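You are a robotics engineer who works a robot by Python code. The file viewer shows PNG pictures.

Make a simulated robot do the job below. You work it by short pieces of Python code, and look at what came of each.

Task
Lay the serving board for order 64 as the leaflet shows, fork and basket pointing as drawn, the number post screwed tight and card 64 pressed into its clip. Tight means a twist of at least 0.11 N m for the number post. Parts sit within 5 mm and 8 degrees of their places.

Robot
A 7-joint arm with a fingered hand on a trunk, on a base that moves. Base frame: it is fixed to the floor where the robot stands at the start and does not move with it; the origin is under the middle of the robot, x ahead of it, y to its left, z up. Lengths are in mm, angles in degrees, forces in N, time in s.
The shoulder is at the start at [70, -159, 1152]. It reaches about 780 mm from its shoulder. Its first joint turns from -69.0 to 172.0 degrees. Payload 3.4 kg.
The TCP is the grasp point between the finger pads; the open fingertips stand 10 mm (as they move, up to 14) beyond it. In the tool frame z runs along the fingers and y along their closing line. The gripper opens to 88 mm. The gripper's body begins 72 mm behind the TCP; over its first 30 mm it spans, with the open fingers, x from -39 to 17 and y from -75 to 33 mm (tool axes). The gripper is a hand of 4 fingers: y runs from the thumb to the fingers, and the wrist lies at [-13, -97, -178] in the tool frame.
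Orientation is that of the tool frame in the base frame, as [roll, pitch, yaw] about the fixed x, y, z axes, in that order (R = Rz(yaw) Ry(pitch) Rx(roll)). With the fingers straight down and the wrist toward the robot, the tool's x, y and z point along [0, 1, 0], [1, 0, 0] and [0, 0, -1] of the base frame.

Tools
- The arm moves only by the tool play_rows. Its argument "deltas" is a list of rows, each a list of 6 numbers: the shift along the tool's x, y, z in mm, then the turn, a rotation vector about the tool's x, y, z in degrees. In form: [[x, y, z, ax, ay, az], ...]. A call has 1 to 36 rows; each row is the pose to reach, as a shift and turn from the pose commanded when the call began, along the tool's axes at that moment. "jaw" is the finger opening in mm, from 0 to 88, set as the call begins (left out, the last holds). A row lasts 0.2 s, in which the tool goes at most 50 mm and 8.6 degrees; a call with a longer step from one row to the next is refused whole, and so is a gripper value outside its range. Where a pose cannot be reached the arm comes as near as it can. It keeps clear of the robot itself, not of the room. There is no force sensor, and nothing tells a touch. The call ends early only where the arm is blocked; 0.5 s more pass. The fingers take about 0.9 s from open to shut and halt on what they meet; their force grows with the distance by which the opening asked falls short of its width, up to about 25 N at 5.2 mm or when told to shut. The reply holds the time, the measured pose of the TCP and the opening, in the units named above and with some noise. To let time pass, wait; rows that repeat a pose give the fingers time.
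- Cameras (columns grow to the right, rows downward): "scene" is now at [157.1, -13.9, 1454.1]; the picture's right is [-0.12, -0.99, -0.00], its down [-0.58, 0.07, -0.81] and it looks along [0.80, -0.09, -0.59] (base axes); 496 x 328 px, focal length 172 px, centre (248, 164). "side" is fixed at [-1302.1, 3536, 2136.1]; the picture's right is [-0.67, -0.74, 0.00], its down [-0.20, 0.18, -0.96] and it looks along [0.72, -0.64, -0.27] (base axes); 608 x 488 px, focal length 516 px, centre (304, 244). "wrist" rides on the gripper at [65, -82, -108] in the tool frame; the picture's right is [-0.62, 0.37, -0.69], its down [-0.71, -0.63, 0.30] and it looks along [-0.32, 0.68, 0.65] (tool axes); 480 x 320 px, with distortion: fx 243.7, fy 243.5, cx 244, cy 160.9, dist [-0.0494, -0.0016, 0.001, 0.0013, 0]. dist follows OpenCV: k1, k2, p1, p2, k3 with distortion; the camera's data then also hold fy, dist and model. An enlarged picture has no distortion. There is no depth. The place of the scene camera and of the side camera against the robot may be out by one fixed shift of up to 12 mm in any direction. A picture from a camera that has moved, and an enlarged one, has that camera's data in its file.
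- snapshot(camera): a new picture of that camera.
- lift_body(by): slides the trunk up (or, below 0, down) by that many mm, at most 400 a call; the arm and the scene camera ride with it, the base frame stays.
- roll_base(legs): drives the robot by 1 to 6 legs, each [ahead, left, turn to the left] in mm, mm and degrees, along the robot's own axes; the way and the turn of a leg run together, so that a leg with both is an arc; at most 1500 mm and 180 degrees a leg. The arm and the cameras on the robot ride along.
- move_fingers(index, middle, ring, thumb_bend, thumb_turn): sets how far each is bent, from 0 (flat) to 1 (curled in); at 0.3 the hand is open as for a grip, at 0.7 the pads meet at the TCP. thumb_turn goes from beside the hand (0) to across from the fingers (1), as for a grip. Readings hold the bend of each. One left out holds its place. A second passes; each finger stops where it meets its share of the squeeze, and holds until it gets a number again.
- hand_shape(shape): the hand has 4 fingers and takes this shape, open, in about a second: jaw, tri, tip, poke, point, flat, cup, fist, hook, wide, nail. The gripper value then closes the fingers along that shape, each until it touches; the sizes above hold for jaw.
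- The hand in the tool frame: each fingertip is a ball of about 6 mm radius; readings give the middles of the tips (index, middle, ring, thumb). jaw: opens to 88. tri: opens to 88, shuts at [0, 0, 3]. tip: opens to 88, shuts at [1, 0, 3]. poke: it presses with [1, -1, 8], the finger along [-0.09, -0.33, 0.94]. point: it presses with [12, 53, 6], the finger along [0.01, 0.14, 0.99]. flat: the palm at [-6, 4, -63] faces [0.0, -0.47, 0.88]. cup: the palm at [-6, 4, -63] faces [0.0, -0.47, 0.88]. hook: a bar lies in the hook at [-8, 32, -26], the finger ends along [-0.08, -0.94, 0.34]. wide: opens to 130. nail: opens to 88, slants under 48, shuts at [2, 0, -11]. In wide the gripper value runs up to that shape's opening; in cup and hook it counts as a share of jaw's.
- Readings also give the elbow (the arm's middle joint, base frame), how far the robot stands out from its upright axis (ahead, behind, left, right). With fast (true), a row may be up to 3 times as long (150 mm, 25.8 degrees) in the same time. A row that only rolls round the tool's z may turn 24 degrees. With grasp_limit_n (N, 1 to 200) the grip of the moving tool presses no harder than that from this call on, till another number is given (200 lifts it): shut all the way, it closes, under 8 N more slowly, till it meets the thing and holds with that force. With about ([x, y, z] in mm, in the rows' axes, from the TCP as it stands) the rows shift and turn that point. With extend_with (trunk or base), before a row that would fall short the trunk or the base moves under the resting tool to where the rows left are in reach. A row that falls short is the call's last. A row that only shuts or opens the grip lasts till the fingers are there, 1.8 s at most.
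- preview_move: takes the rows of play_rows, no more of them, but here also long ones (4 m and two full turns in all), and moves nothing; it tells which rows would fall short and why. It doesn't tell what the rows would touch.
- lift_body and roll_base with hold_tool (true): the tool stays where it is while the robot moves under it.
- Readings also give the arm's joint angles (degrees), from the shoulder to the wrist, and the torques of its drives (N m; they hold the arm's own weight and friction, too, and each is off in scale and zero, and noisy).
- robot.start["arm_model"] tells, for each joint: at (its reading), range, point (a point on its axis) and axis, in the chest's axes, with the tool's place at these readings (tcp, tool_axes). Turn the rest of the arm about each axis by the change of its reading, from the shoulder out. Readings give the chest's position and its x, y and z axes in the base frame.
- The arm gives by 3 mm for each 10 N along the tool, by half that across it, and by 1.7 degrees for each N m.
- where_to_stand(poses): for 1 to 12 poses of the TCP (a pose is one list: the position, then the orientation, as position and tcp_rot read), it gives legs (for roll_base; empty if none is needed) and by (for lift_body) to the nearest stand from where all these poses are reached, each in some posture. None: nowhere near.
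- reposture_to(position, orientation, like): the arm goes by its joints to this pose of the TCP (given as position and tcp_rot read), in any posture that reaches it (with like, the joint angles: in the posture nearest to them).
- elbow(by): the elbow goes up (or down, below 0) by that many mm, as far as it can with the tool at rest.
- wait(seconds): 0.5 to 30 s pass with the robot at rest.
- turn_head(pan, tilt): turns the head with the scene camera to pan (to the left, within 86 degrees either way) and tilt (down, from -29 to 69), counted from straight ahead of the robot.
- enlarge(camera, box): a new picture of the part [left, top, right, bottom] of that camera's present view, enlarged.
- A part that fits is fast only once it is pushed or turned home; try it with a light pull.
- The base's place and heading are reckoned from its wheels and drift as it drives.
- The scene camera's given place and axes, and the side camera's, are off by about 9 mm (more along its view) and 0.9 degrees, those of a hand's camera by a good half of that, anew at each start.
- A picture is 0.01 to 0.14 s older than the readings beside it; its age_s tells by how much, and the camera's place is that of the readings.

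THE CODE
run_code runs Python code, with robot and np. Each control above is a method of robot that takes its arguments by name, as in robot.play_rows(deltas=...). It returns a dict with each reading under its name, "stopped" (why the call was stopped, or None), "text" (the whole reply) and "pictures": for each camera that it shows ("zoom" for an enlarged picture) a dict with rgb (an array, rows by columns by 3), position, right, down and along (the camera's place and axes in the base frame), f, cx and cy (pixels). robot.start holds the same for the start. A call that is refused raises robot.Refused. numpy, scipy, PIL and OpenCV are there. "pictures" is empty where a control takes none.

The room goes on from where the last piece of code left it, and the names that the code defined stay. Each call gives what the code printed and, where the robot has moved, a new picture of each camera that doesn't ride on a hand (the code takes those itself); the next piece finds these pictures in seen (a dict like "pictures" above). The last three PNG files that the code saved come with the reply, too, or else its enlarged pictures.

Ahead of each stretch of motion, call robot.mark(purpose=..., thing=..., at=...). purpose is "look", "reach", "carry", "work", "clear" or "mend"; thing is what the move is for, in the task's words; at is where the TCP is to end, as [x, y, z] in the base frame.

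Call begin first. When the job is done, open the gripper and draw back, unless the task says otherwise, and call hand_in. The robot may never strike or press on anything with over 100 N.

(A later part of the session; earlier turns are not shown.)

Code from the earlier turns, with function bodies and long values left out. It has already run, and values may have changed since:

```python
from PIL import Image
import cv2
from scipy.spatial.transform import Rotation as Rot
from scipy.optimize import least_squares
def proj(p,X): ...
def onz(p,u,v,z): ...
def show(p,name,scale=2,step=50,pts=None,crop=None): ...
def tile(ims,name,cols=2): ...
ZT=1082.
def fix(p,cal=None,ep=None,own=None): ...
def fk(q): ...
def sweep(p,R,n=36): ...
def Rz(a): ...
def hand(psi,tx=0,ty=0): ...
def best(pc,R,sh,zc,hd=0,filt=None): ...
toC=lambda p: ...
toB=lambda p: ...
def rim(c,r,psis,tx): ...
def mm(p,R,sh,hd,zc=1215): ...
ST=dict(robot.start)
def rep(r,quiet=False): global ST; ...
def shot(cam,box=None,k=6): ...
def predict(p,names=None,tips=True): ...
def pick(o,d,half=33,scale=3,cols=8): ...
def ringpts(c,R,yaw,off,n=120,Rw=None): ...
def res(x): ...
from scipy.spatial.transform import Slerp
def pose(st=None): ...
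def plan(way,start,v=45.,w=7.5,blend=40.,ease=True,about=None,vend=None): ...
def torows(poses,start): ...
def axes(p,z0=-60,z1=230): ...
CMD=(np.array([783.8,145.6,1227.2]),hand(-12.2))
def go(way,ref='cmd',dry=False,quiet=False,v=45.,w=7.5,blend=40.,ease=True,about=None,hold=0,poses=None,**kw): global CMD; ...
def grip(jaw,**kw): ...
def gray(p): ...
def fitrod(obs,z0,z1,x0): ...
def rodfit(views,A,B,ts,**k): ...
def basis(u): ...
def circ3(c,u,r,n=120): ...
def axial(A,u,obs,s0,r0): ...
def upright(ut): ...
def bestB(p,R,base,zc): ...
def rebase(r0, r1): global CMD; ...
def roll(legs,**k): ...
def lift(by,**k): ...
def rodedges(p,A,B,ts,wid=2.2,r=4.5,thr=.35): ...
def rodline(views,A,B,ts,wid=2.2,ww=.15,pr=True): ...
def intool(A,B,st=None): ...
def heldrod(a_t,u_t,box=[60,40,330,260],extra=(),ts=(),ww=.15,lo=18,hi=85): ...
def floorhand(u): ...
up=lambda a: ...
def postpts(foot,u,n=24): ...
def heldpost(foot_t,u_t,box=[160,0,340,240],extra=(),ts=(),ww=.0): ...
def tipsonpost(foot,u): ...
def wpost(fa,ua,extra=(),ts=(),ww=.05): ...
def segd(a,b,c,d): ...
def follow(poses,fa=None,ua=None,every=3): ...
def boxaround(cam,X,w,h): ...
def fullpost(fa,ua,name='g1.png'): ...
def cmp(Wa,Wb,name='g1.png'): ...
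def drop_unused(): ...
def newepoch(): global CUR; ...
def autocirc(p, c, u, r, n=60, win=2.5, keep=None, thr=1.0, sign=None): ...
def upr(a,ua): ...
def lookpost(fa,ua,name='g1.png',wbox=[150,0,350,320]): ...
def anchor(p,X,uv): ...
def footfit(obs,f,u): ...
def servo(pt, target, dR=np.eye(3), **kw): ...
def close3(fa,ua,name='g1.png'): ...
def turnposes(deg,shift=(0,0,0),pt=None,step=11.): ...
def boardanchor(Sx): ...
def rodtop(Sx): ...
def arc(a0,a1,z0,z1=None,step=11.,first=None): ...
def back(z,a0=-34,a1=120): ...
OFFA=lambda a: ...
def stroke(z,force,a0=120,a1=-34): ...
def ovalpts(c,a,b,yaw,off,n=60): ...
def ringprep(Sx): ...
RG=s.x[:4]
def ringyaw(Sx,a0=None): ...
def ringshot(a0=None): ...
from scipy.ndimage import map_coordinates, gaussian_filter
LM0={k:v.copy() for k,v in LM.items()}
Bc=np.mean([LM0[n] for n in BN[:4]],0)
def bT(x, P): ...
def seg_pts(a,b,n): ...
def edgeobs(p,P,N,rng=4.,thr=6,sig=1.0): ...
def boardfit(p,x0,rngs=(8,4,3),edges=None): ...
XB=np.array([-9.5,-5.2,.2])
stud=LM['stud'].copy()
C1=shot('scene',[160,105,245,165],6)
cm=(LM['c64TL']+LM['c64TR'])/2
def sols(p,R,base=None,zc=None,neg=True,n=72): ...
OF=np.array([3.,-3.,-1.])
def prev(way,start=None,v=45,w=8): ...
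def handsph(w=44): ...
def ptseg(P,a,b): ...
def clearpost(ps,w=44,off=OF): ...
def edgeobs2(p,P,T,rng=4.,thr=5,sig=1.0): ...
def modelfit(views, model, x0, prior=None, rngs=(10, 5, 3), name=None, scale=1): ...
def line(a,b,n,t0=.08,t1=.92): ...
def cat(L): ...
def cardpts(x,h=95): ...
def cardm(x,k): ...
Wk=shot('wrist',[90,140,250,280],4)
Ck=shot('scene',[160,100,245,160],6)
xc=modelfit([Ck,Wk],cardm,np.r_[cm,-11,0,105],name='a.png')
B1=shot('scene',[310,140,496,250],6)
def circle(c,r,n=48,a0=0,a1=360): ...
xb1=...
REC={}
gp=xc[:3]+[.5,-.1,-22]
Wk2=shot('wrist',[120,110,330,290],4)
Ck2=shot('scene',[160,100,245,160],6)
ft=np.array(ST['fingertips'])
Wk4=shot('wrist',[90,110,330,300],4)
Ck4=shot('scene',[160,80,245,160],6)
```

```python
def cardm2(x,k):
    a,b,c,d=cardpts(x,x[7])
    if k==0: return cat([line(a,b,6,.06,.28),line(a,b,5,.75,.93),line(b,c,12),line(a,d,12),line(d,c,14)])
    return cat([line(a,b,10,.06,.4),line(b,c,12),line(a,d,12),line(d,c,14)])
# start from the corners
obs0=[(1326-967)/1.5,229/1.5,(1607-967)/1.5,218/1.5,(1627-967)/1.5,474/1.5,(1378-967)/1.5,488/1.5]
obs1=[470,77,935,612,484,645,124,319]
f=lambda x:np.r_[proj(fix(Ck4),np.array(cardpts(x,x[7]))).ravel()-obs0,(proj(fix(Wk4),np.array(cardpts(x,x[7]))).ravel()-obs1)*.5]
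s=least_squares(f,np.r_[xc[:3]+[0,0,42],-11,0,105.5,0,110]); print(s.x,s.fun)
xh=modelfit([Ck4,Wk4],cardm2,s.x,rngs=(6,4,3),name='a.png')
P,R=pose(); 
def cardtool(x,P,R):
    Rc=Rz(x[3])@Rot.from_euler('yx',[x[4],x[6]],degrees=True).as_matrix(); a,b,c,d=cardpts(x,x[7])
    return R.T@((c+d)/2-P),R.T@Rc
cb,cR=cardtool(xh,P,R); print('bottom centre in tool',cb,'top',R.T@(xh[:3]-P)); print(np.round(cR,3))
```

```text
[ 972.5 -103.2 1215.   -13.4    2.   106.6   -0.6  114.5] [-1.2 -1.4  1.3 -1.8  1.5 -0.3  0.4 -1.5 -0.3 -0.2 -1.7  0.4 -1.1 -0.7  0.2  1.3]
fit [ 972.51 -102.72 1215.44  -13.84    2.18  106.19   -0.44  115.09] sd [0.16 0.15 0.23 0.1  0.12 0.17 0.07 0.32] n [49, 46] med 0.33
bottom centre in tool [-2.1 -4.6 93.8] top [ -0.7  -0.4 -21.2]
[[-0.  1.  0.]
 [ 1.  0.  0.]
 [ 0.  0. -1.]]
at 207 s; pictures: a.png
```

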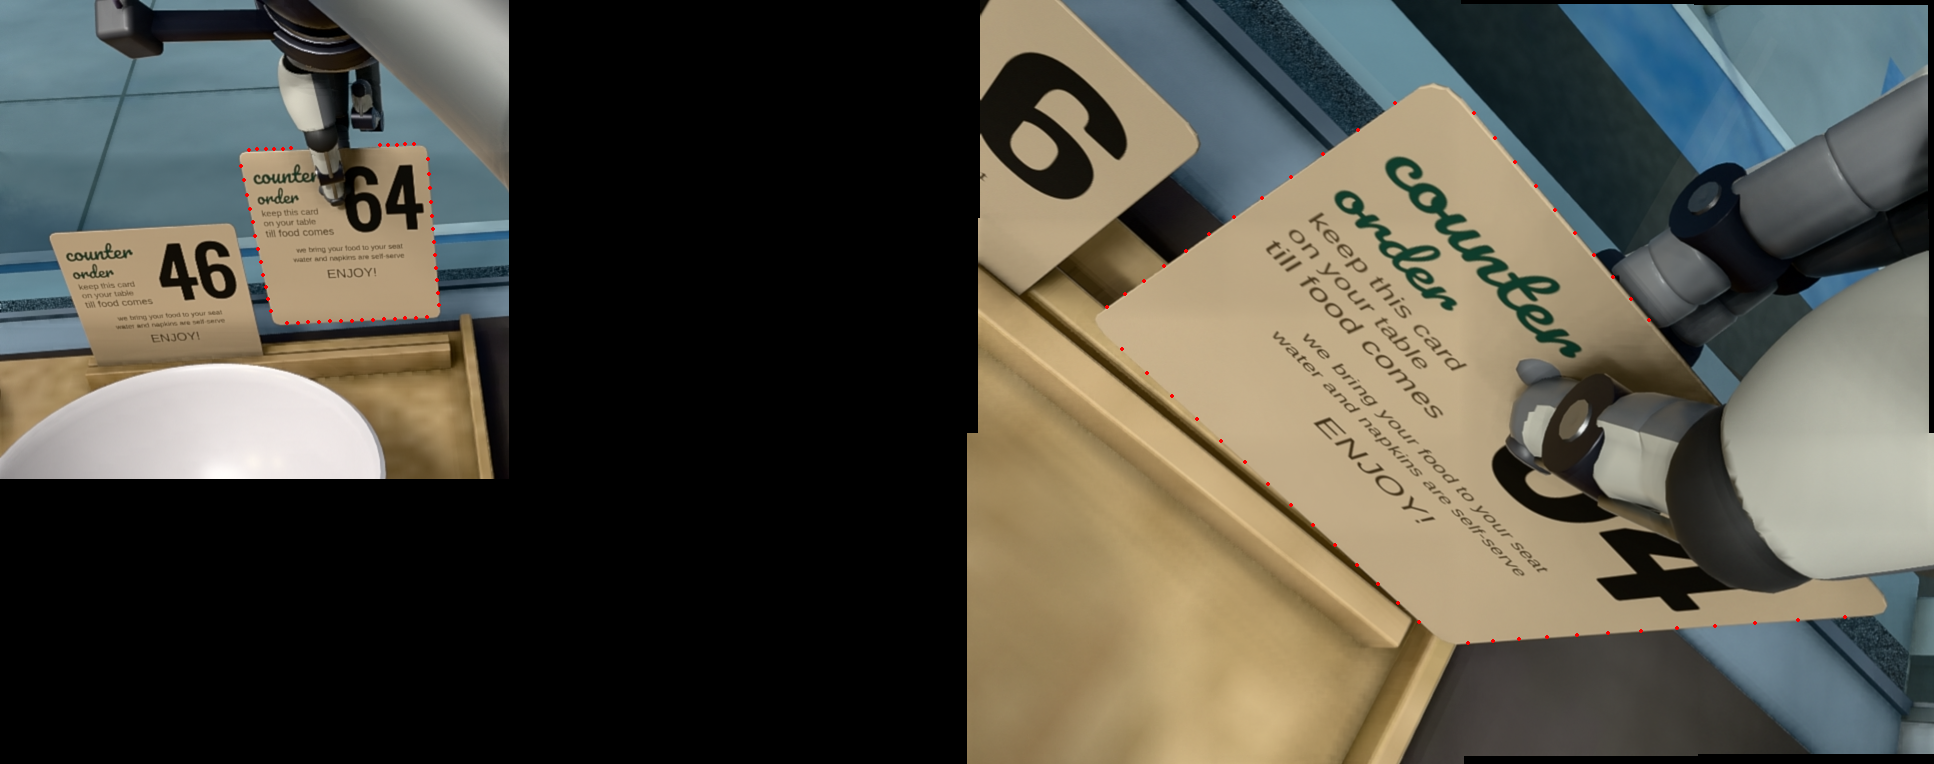

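```python
np.set_printoptions(precision=2,suppress=True)
Rq=Rz(-82)@cR.T; print(Rot.from_matrix(Rq).as_euler('xyz',degrees=True))
dRm=pose()[1]@CMD[1].T
def slerpR(A,B,t): return Slerp([0,1],Rot.from_matrix([A,B]))(t).as_matrix()
c0=CMD[0]+CMD[1]@cb; tg=np.r_[stud[:2],1310]-OF
way=[(c0+[-25,-35,75],slerpR(CMD[1],Rq,.12)),(np.array([800,-330,1322.]),slerpR(CMD[1],Rq,.72)),(tg+[8,10,10],Rq),(tg,Rq)]
ps=plan(way,CMD,40,7,35,about=cb); r=go(None,poses=ps,dry=True); assert 'every row' in r['text']
for p,R in ps[-8:]: print((p+R@cb).round())
go(None,poses=ps)
P,R=pose(); print('card bottom',P+R@cb)
Wr=shot('wrist',[90,110,330,300],4); Sr=shot('scene',[310,40,400,200],6)
tile([show(Wr,None,1,100),show(Sr,None,1,100)],'a.png',2)
```

```text
[177.9   -0.74  10.67]
14 rows; every row is in reach
fingertips at the last pose, as now bent (base frame): [[722.0, -429.0, 1401.0], [710.0, -430.0, 1402.0], [693.0, -426.0, 1458.0], [714.0, -421.0, 1402.0]]
[ 858. -249. 1261.]
[ 839. -276. 1281.]
[ 819. -303. 1302.]
[ 798. -331. 1317.]
[ 773. -359. 1322.]
[ 746. -387. 1321.]
[ 720. -415. 1318.]
[ 713. -424. 1311.]
{'time': 210.7, 'position': [713.9, -428.6, 1403.6], 'tcp_rot': [177.7, -0.7, 10.7], 'width': 0.2, 'bend': [0.7, 0.71, 1.0, 0.68, 1.0], 'fingertips': [[6.9, 1.8, 3.2], [-6.5, 1.5, 1.4], [-21.3, -4.6, -54.9], [0.5, -7.2, 3.0]], 'joint angles': [155.3, 42.5, 49.8, 56.5, -100.7, -111.6, 66.1], 'joint torques': [6.53, -8.04, 3.49, -1.07, -0.44, 0.2, -0.02], 'elbow': [438.4, -330.4, 1409.5], 'chest position': [260.2, -1.3, 1215.5], 'robot x, y, heading': [260.2, -1.7, 0.2]}
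meas-cmd [ 0.15 -3.97 -1.28] [-0.21 -0.    0.03]
card bottom [ 712.78 -427.97 1309.72]
at 211 s; pictures: scene, side, a.png
```

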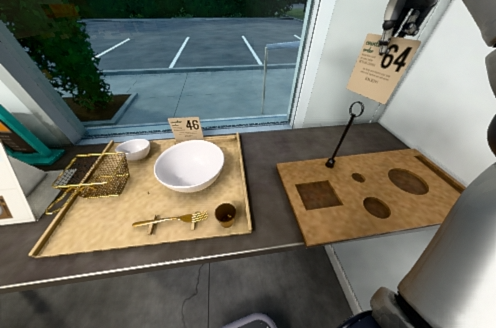

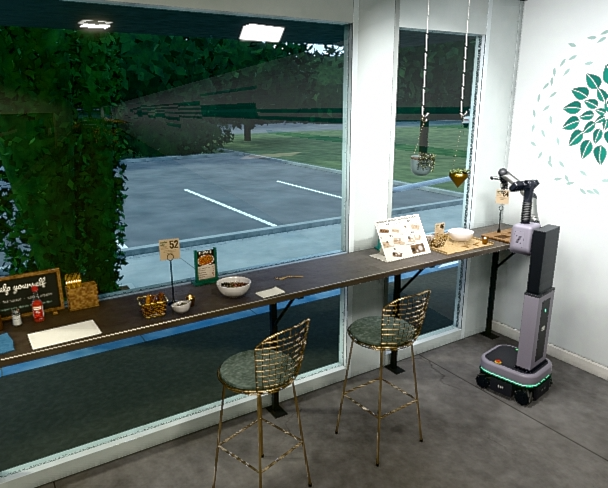

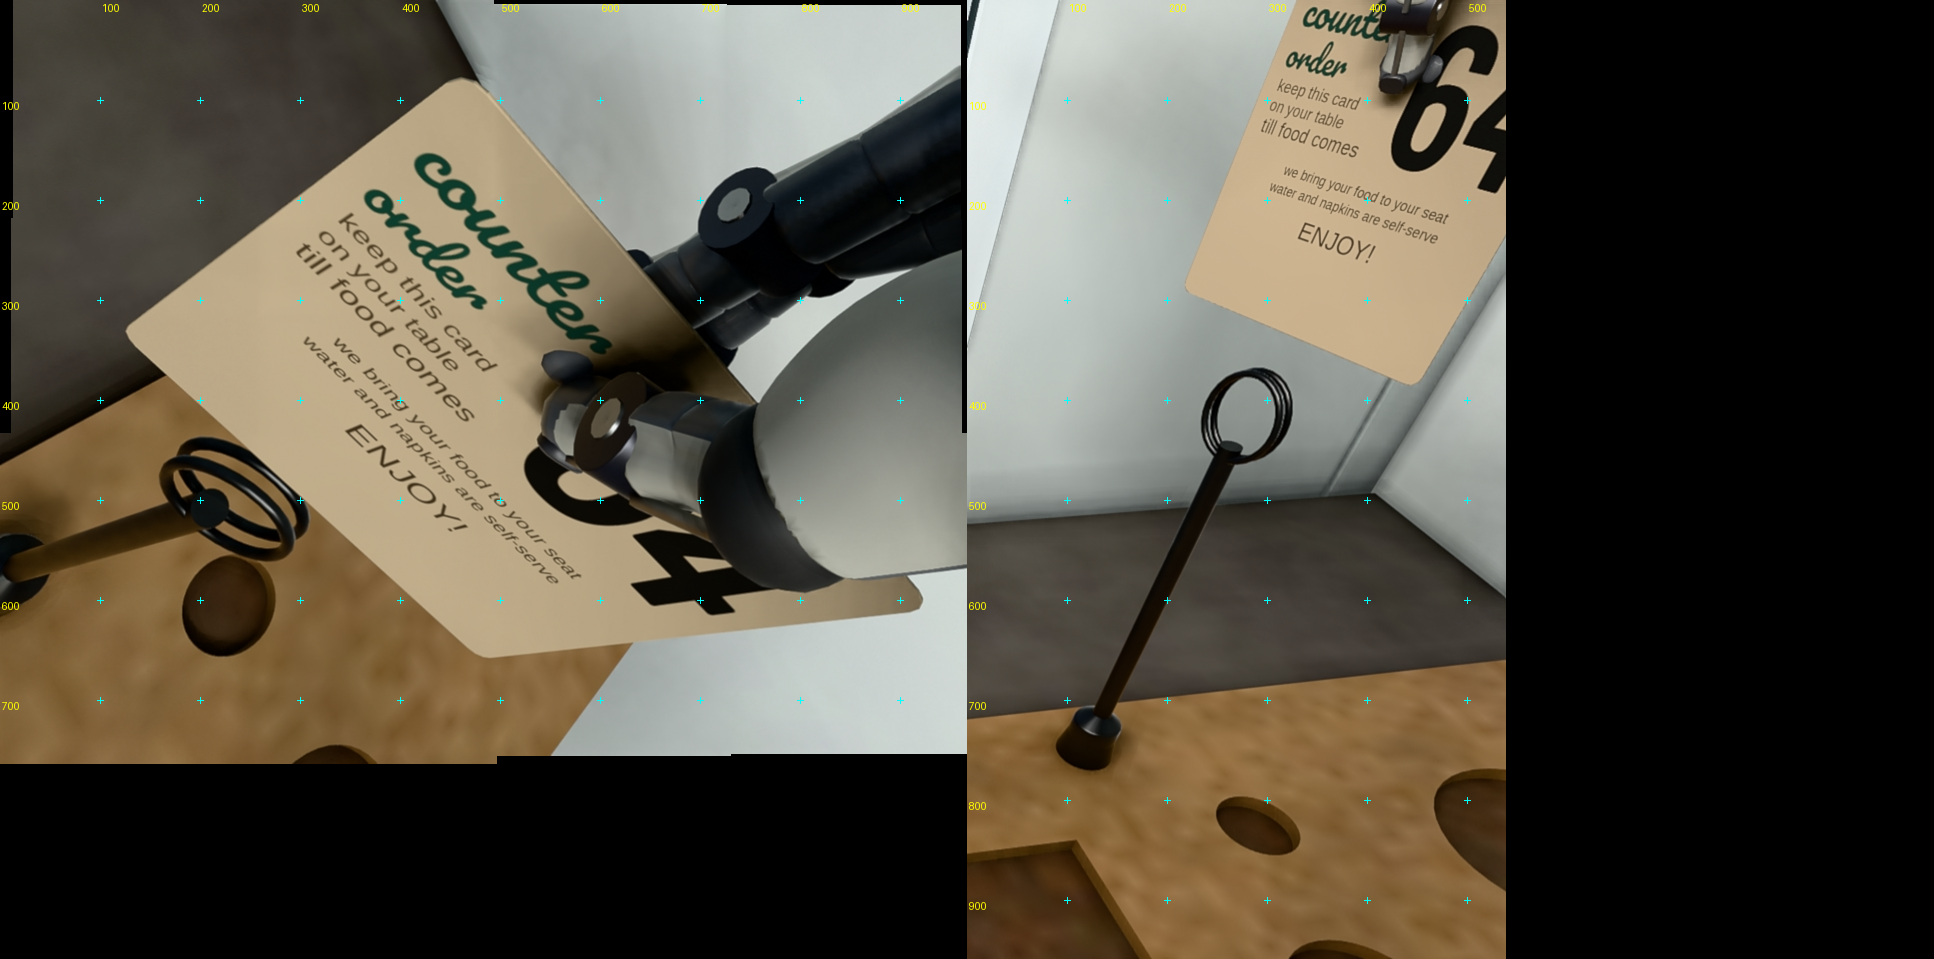

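```python
from scipy.spatial import cKDTree
print(RG)
def ringmask(p,c0):
    q=fix(p); u0,v0=proj(q,c0)[0].astype(int); k=q['f']/((c0-q['position'])@q['along']); h=int(26*k)
    im=p['rgb'][v0-h:v0+h,u0-h:u0+h].astype(float)
    if p['cam']=='scene':
        m=np.clip((.85-im[...,0]/np.percentile(im[...,0],60))/.6,0,1)
    else:
        d=cv2.GaussianBlur(im[...,0]-im[...,2],(0,0),.6); m=np.clip((.8-d/np.percentile(d,50))/.65,0,1)
    yy,xx=np.mgrid[0:2*h,0:2*h]; pix=np.c_[xx.ravel(),yy.ravel()]
    def render(x):
        uv=np.vstack([proj(q,ovalpts(x[:3],RG[0],RG[1],x[3],o,500)) for o in(-RG[2],RG[2])])-[u0-h,v0-h]
        d=cKDTree(uv).query(pix,distance_upper_bound=16)[0].clip(0,16).reshape(2*h,2*h); return np.clip((RG[3]*k-d)/2.2+.5,0,1),d
    wt=np.ones_like(m); uv=proj(q,[c0+[0,0,-16],c0+[0,0,-80]])-[u0-h,v0-h]; cv2.line(wt,tuple(uv[0].astype(int).tolist()),tuple(uv[1].astype(int).tolist()),0,int(13*k))
    return m,wt,render,k
def ringfit(views,x0):
    x=np.array(x0,float)
    for it in range(2):
        M=[ringmask(p,x[:3]) for p in views]; W=[wt*(r(x)[1]<k*(4.5 if it==0 else 3)) for m,wt,r,k in M]
        s=least_squares(lambda x:np.concatenate([(w*(r(x)[0]-m)).ravel() for (m,wt,r,k),w in zip(M,W)]),x,x_scale=[1,1,1,3],diff_step=None); x=s.x
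    return x,[Image.fromarray((np.stack([m,r(x)[0],r(x)[0]],-1)*255).astype(np.uint8)).resize((400,400)) for m,wt,r,k in M]
def cardm3(x,k):
    a,b,c,d=cardpts(np.r_[x[:5],106,x[5]],115)
    if k==0: return cat([line(b,c,10,.1,.92),line(a,d,12),line(d,c,8,.05,.3),line(d,c,8,.7,.95)])
    return cat([line(a,b,10,.06,.4),line(b,c,12),line(a,d,12),line(d,c,8,.05,.3),line(d,c,8,.7,.95)])
def cardring(Sr,Wr,rx0=None):
    global cb,cR
    P,R=pose(); Rc=R@cR; e=Rot.from_matrix(Rc).as_euler('yxz',degrees=True); top=P+R@cb+Rc[:,2]*115
    x=modelfit([Sr,Wr],cardm3,np.r_[top,e[2],e[0],e[1]],rngs=(14,8,5,3),name='a.png'); xf=np.r_[x[:5],106,x[5],115]
    cb,cR=cardtool(xf,P,R); bot=P+R@cb
    if rx0 is None: return xf,bot
    rx,ims=ringfit([Sr,Wr],rx0); tile(ims,'b.png',2)
    print('ring',rx,'card bottom',bot,'card-ring (normal,along,up)',Rz(rx[3]).T@(bot-rx[:3]),'yaw diff',x[3]-rx[3],'cb',cb)
    return xf,bot,rx
Sr=shot('scene',[330,20,430,135],6)
xf,bot,rx=cardring(Sr,Wr,np.r_[stud[:2],1274,-82])
```

```text
[16.32 18.36  2.78  1.51]
fit [ 712.29 -427.25 1425.95  -82.4     1.21   -1.15] sd [0.08 0.09 0.09 0.06 0.04 0.08] n [20, 50] med 0.25
ring [ 715.41 -428.56 1274.67  -82.33] card bottom [ 709.69 -425.15 1311.  ] card-ring (normal,along,up) [-4.13 -5.21 36.33] yaw diff -0.0728981007270022 cb [-4.63 -7.88 92.31]
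at 211 s; pictures: a.png, b.png
```

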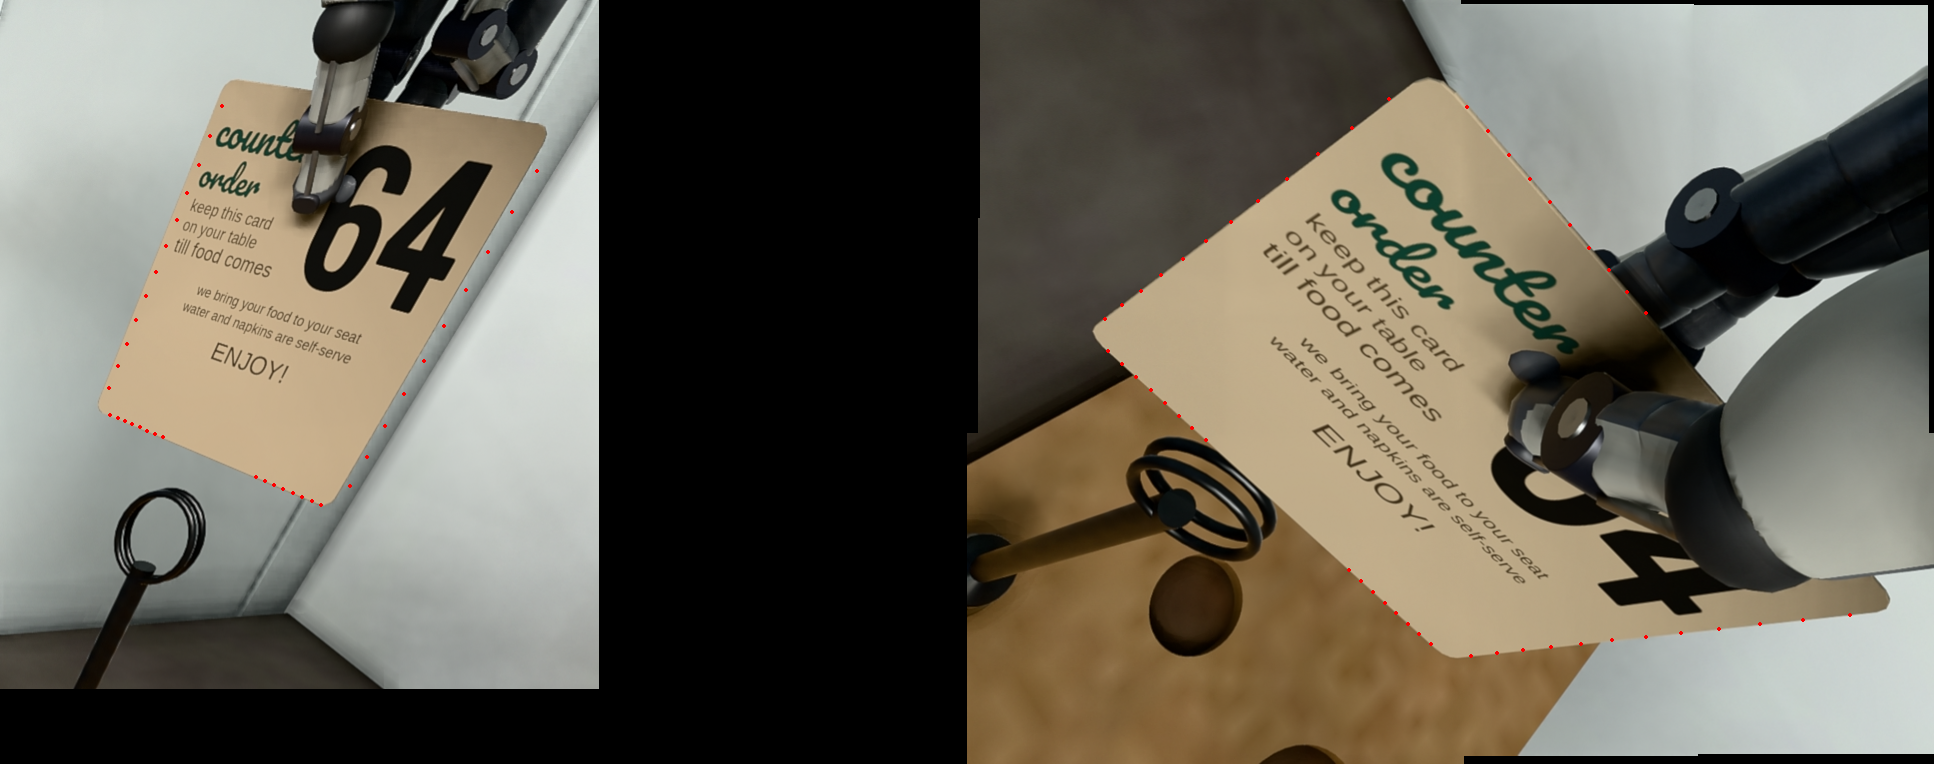

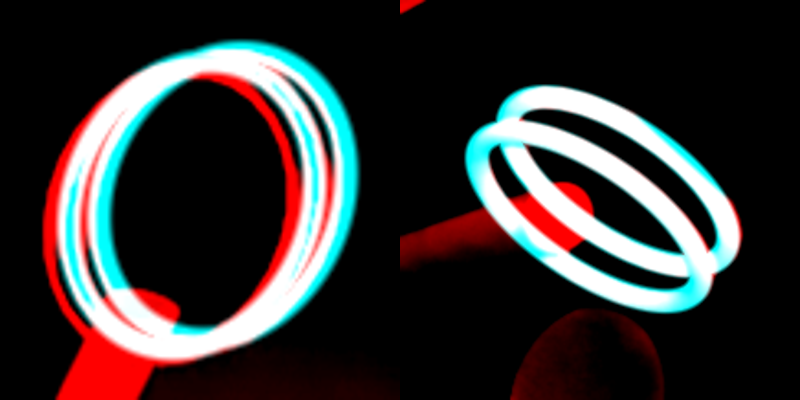

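```python
def reconcile(Sr,Wr,rx):
    a,_=ringfit([Sr],rx); b,_=ringfit([Wr],rx); qs,qw=fix(Sr),fix(Wr)
    da=a[:3]-qs['position']; db=b[:3]-qw['position']; n=np.cross(da,db); n/=np.linalg.norm(n); e=n*((b[:3]-a[:3])@n)
    Sr['own']=Sr.get('own',np.zeros(6))+np.r_[e,0,0,0]; print('single-view rings',a,b,'shift',e)
reconcile(Sr,Wr,rx)
xf,bot,rx=cardring(Sr,Wr,rx)
xf,bot,rx=cardring(Sr,Wr,rx)
# single views of the card, as a check
for k,p in enumerate([Sr,Wr]):
    x=modelfit([p],lambda x,_:cardm3(x,k),np.r_[xf[:5],xf[6]],rngs=(5,3)); c=cardpts(np.r_[x[:5],106,x[5]],115); print((c[2]+c[3])/2)
```

```text
single-view rings [ 716.35 -427.8  1273.35  -81.77] [ 714.74 -429.39 1272.98  -82.68] shift [-1.15 -1.33  0.77]
fit [ 712.13 -426.14 1427.01  -82.26    0.84   -0.99] sd [0.06 0.12 0.11 0.08 0.05 0.05] n [38, 46] med 0.42
ring [ 715.   -428.86 1274.25  -82.42] card bottom [ 709.94 -424.73 1312.04] card-ring (normal,along,up) [-4.77 -4.48 37.79] yaw diff 0.1559386366862583 cb [-4.29 -8.21 91.26]
fit [ 712.13 -426.14 1427.01  -82.26    0.84   -0.99] sd [0.06 0.12 0.11 0.08 0.05 0.05] n [38, 46] med 0.41
ring [ 715.   -428.86 1274.25  -82.42] card bottom [ 709.93 -424.73 1312.04] card-ring (normal,along,up) [-4.77 -4.48 37.79] yaw diff 0.1524758975369025 cb [-4.3  -8.21 91.26]
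fit [ 722.66 -440.47 1419.27  -78.24   -1.06    0.22] sd [2.69 3.68 2.51 1.3  1.08 0.51] n [38] med 0.17
[ 723.53 -442.46 1304.29]
fit [ 712.21 -427.25 1425.93  -82.39    1.2    -1.05] sd [0.06 0.11 0.13 0.07 0.04 0.07] n [50] med 0.18
[ 709.81 -425.14 1310.97]
at 211 s; pictures: a.png, b.png
```

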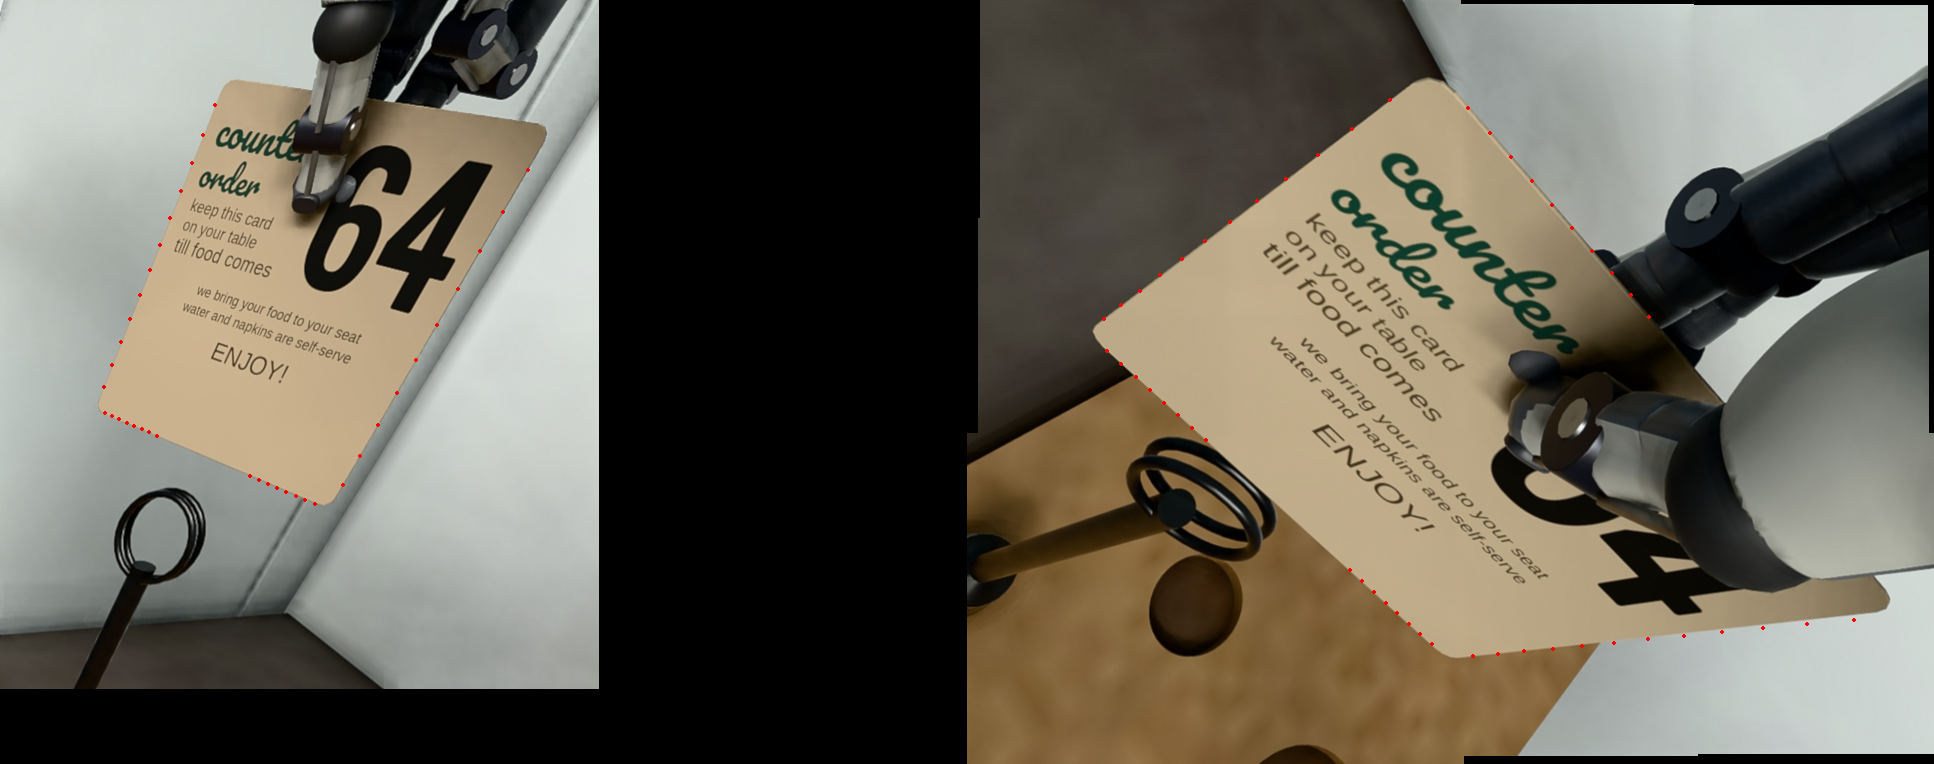

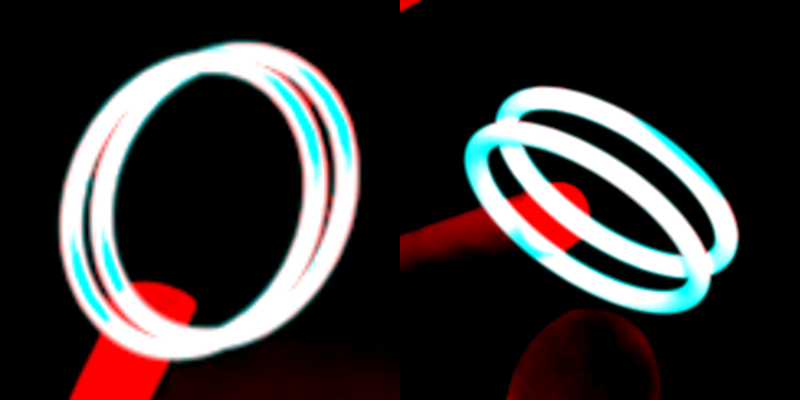

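```python
def cardbox(x,k,views,dims=None,part=None):
    w,h,t=x[6:9] if dims is None else dims
    Rc=Rz(x[3])@Rot.from_euler('yx',[x[4],x[5]],degrees=True).as_matrix(); C=Rc.T@(fix(views[k])['position']-x[:3]) # origin: bottom centre
    def E(a,b,ne,n,t0=.08,t1=.92):
        a=np.array(a,float); b=np.array(b,float); s=np.sign(C[0])*(-1 if (C-a)@np.array(ne)>0 else 1)*t/2; o=np.array([s,0,0])
        return line(x[:3]+Rc@(a+o),x[:3]+Rc@(b+o),n,t0,t1)
    a,b,c,d=[0,w/2,h],[0,-w/2,h],[0,-w/2,0],[0,w/2,0]
    L=[E(b,c,[0,-1,0],12),E(a,d,[0,1,0],12),E(d,c,[0,0,-1],8,.05,.3),E(d,c,[0,0,-1],8,.7,.95)]
    L+=[E(a,b,[0,0,1],6,.06,.25),E(a,b,[0,0,1],6,.7,.94)] if views[k]['cam']=='scene' else [E(a,b,[0,0,1],10,.06,.4)]
    return cat(L)
V=[Sr,Wr]
xk=modelfit(V,lambda x,k:cardbox(x,k,V),np.r_[bot,-82.3,1,-1,105,114,1.5],prior=[50,50,50,9,9,9,9,9,.3],rngs=(8,5,3,3),name='a.png')
print('card-ring',Rz(rx[3]).T@(xk[:3]-rx[:3]))
```

```text
fit [ 710.14 -425.   1312.49  -82.41    1.13   -1.23  105.03  113.31    1.12] sd [0.07 0.12 0.1  0.06 0.09 0.07 0.15 0.12 0.22] n [52, 50] med 0.24
card-ring [-4.47 -4.31 38.24]
at 211 s; pictures: a.png
```

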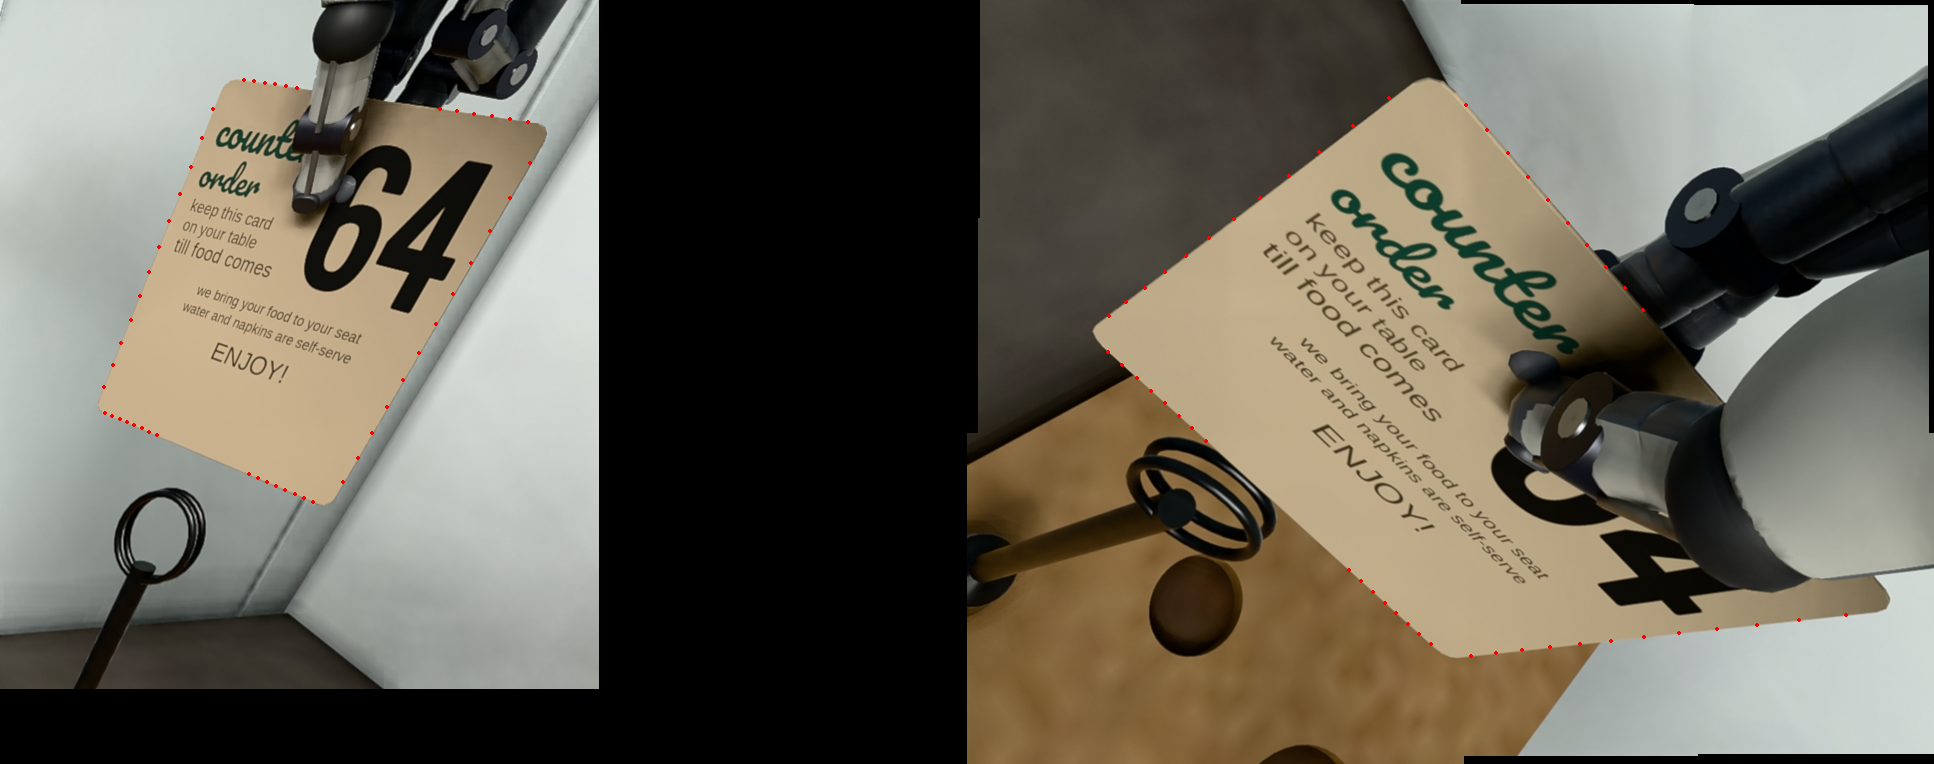

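```python
DIM=xk[6:9].copy()
def setcard(xk):
    global cb,cR
    P,R=pose(); Rc=Rz(xk[3])@Rot.from_euler('yx',[xk[4],xk[5]],degrees=True).as_matrix(); cb=R.T@(xk[:3]-P); cR=R.T@Rc; return Rc
def cardmove(xk,rx,up,**kw):
    Rc=setcard(xk); dR=Rz(rx[3])@Rc.T; d=rx[:3]+[0,0,up]-xk[:3]; print('move',d,np.degrees(Rot.from_matrix(dR).as_rotvec()))
    return go([(CMD[0]+CMD[1]@cb+d,dR@CMD[1])],about=cb,**kw)
def lookcard(ring=True):
    global Sr,Wr,rx,xk,V
    own=Sr.get('own'); Sr=shot('scene',[330,20,430,135],6); Wr=shot('wrist',[90,110,330,300],4); V=[Sr,Wr]
    if own is not None: Sr['own']=own
    if ring:
        reconcile(Sr,Wr,rx); rx,ims=ringfit(V,rx); tile(ims,'b.png',2)
    P,R=pose(); e=Rot.from_matrix(R@cR).as_euler('yxz',degrees=True)
    xk=modelfit(V,lambda x,k:cardbox(x,k,V,DIM),np.r_[P+R@cb,e[2],e[0],e[1]],rngs=(16,8,5,3),name='a.png')
    print('ring',rx,'card-ring',Rz(rx[3]).T@(xk[:3]-rx[:3]),'in tool',R.T@(xk[:3]-P))
robot.mark(purpose='carry',thing='card 64',at=[718,-430,1391])
cardmove(xk,rx,25,v=10)
lookcard()
```

```text
move [  4.87  -3.87 -13.24] [-0.95 -1.37  0.  ]
{'time': 212.4, 'position': [719.1, -430.9, 1390.5], 'tcp_rot': [177.0, -1.9, 10.7], 'width': 0.2, 'bend': [0.7, 0.71, 1.0, 0.69, 1.0], 'fingertips': [[6.9, 3.3, 4.6], [-6.5, 1.5, 1.4], [-21.3, -4.6, -54.9], [1.3, -6.4, 1.9]], 'joint angles': [155.9, 45.1, 49.2, 61.2, -101.1, -110.1, 69.5], 'joint torques': [5.77, -9.67, 4.02, -1.48, -0.42, 0.22, -0.03], 'elbow': [435.2, -342.0, 1402.9], 'chest position': [260.2, -1.6, 1215.5], 'robot x, y, heading': [260.2, -1.7, 0.2]}
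meas-cmd [ 2.66 -3.92 -1.26] [0.28 0.06 0.01]
single-view rings [ 715.   -429.12 1274.18  -81.8 ] [ 714.97 -430.2  1272.57  -82.76] shift [-0.05 -0.06  0.04]
fit [ 717.05 -426.23 1299.19  -85.37    2.55    0.16] sd [0.08 0.05 0.06 0.06 0.04 0.06] n [52, 50] med 0.39
ring [ 715.27 -429.6  1274.    -82.42] card-ring [-3.11  2.21 25.18] in tool [-4.17 -9.74 90.84]
at 212 s; pictures: scene, side, b.png, a.png
```

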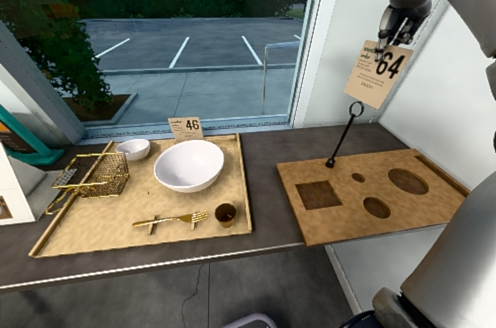

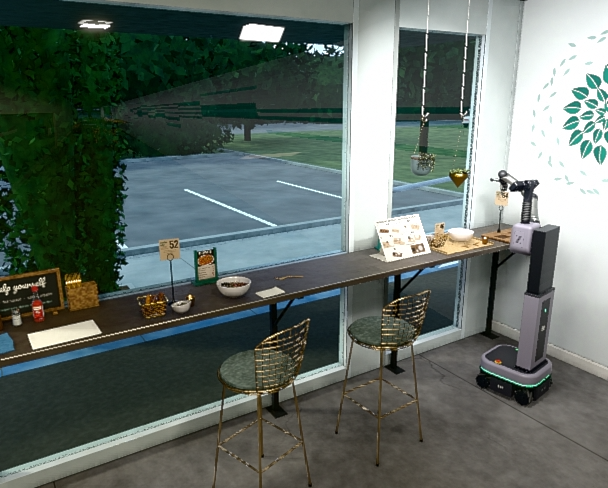

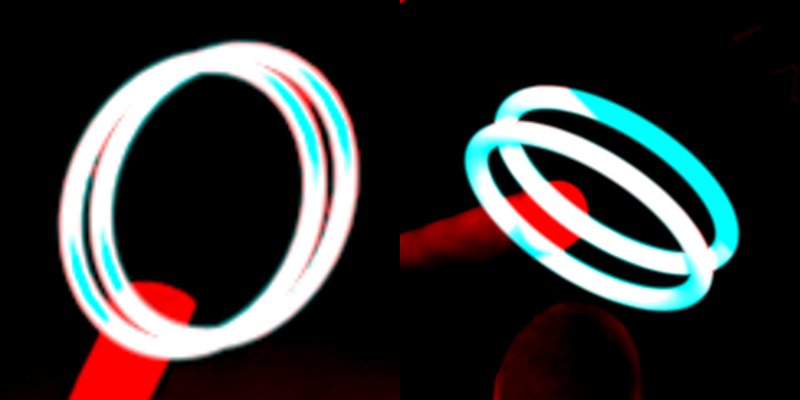

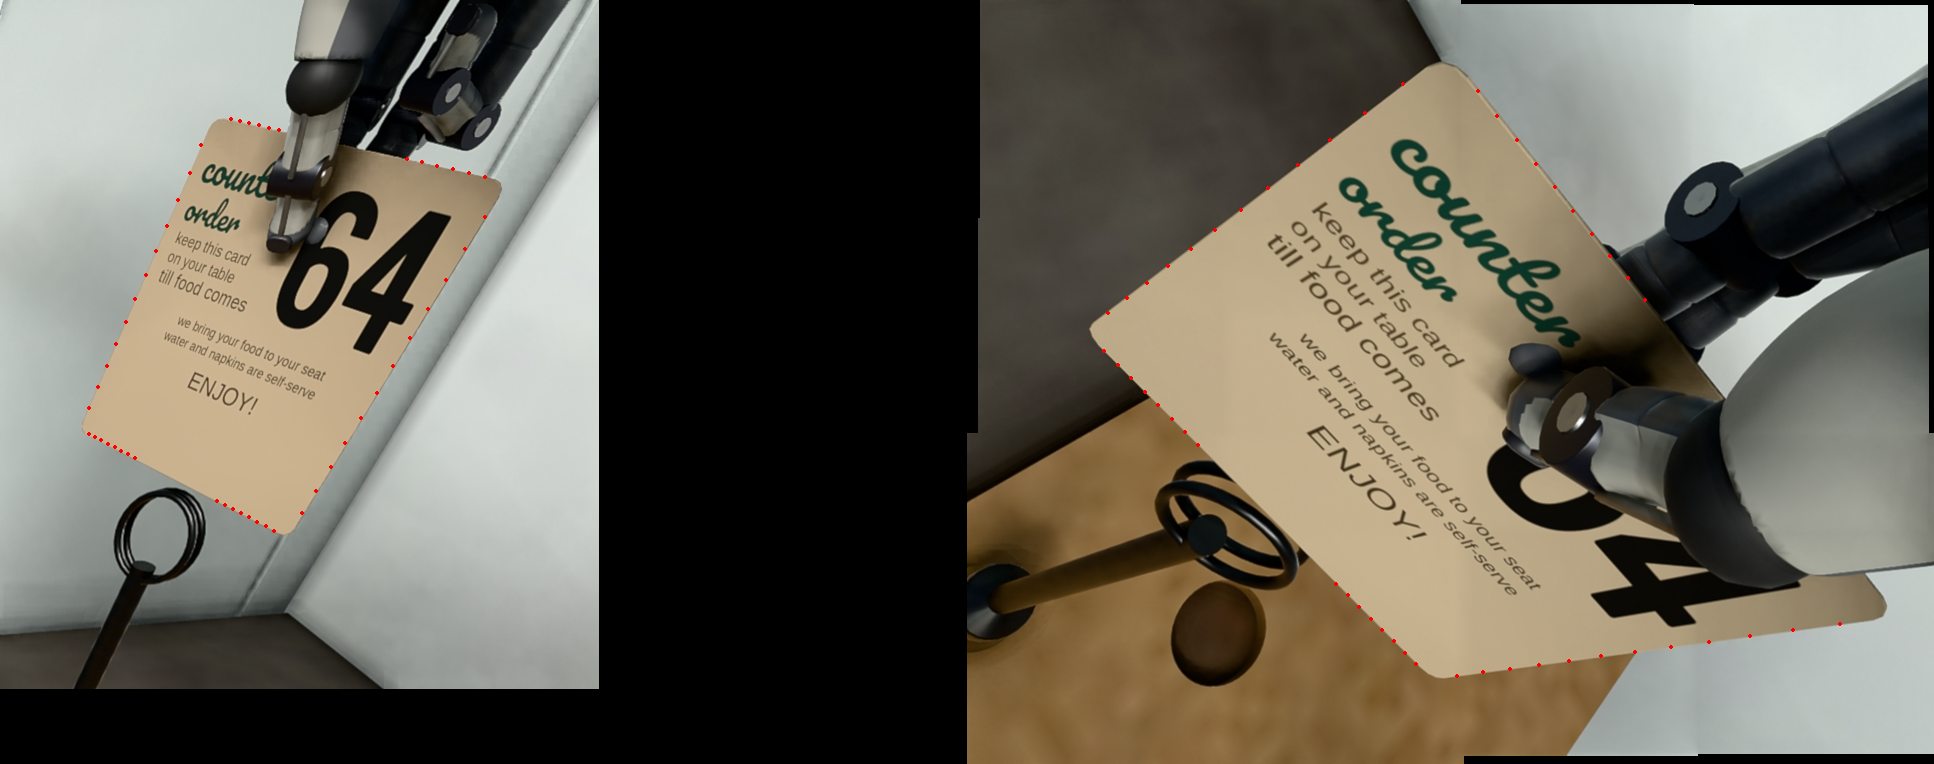

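```python
setcard(xk); rx0=rx.copy(); lookcard(False)
Rc=setcard(xk); dR=Rz(rx[3])@Rc.T; d=rx[:3]+[0,0,22]-xk[:3]
r=go([(CMD[0]+CMD[1]@cb+d,dR@CMD[1]),(CMD[0]+CMD[1]@cb+d-[0,0,40],dR@CMD[1])],about=cb,v=8,dry=True)
```

```text
fit [ 717.06 -426.23 1299.19  -85.37    2.54    0.17] sd [0.08 0.05 0.06 0.06 0.04 0.06] n [52, 50] med 0.42
ring [ 715.27 -429.6  1274.    -82.42] card-ring [-3.1   2.21 25.18] in tool [-4.17 -9.74 90.84]
7 rows; every row is in reach
fingertips at the last pose, as now bent (base frame): [[724.0, -431.0, 1344.0], [711.0, -432.0, 1346.0], [693.0, -426.0, 1401.0], [716.0, -424.0, 1345.0]]
at 212 s; pictures: scene, side, a.png
```

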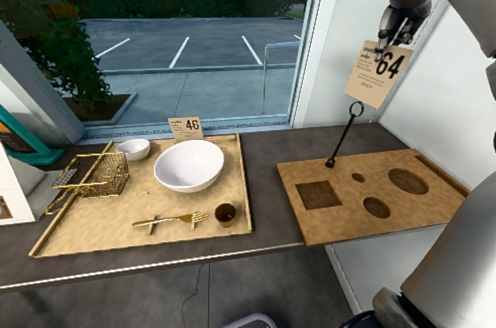

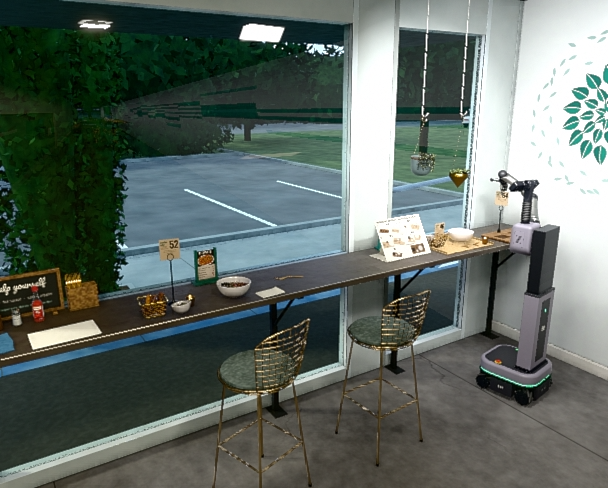

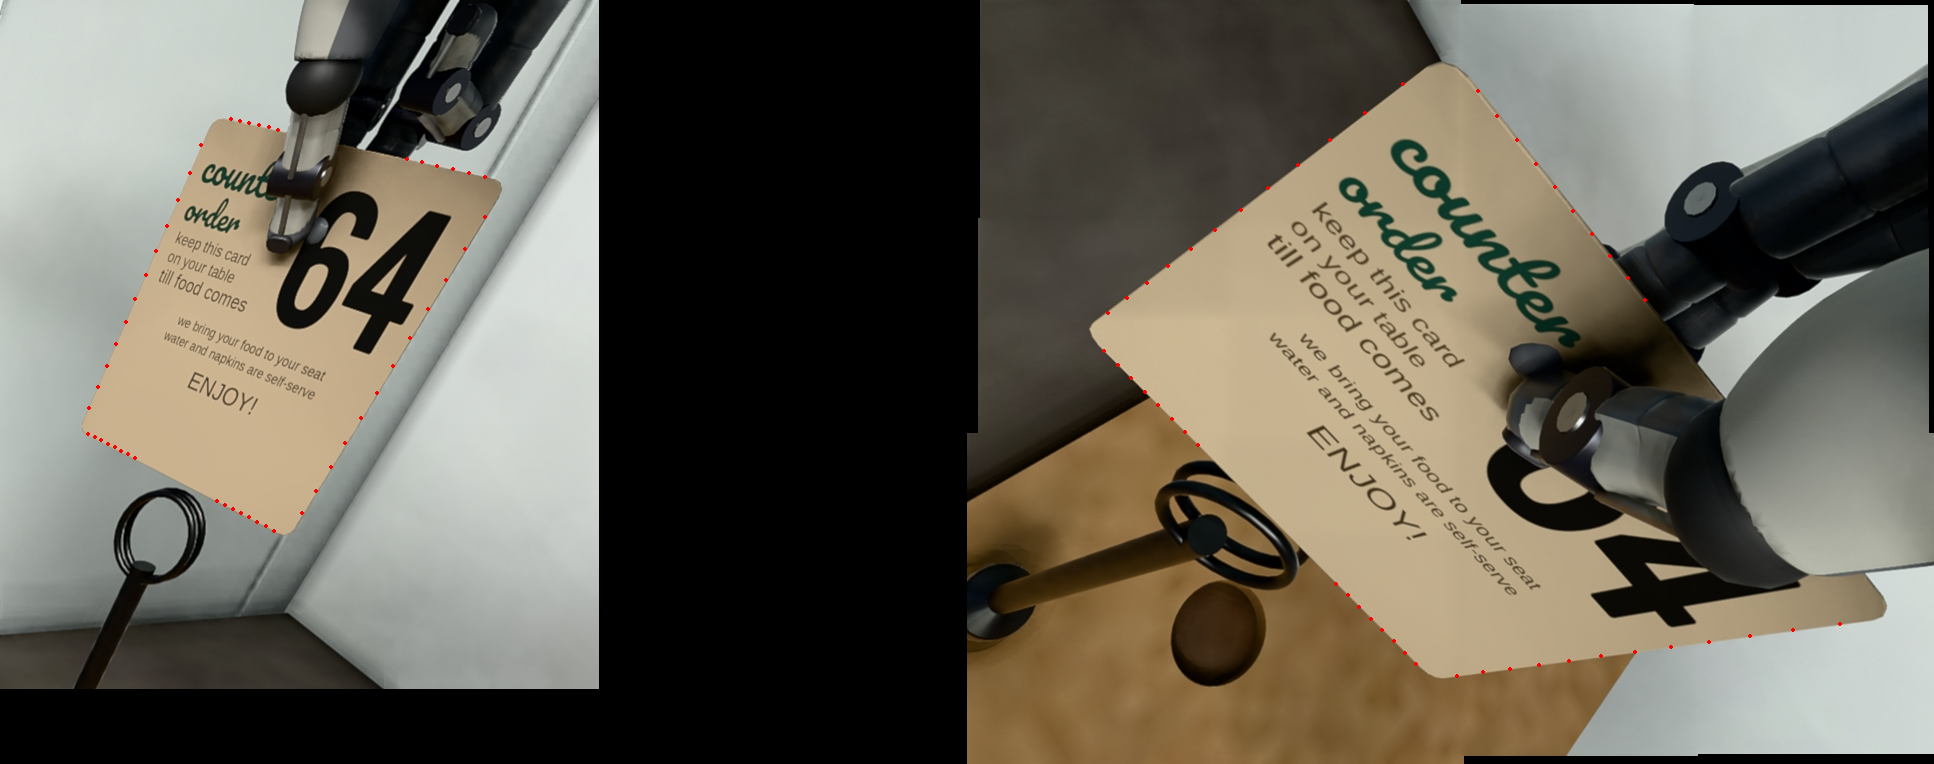

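```python
cardmove(xk,rx+np.r_[Rz(rx[3])@[.4,0,0],0],22,v=10)
lookcard()
```

```text
move [-1.73 -3.77 -3.18] [-2.55 -0.1   2.94]
{'time': 213.2, 'position': [716.1, -430.6, 1387.9], 'tcp_rot': [174.4, -1.6, 13.3], 'width': 0.2, 'bend': [0.7, 0.71, 1.0, 0.68, 1.0], 'fingertips': [[8.6, 3.3, 2.7], [-6.5, 1.5, 1.4], [-21.3, -4.6, -54.9], [1.3, -6.4, 1.9]], 'joint angles': [157.8, 47.1, 48.4, 66.6, -102.8, -108.9, 69.6], 'joint torques': [6.17, -8.57, 4.16, -1.2, -0.44, 0.22, -0.02], 'elbow': [427.7, -349.1, 1399.9], 'chest position': [260.1, -1.6, 1215.5], 'robot x, y, heading': [260.2, -1.7, 0.2]}
meas-cmd [ 1.45 -4.02 -0.78] [ 0.22 -0.08 -0.41]
single-view rings [ 714.81 -428.92 1274.3   -81.81] [ 715.93 -429.53 1274.41  -82.69] shift [ 0.1   0.12 -0.08]
fit [ 718.67 -429.97 1295.34  -81.74    1.17    1.09] sd [0.1  0.06 0.07 0.08 0.05 0.07] n [52, 38] med 0.29
ring [ 715.78 -429.88 1273.68  -82.63] card-ring [ 0.45  2.86 21.66] in tool [ 0.06 -9.06 92.16]
at 213 s; pictures: scene, side, b.png, a.png
```

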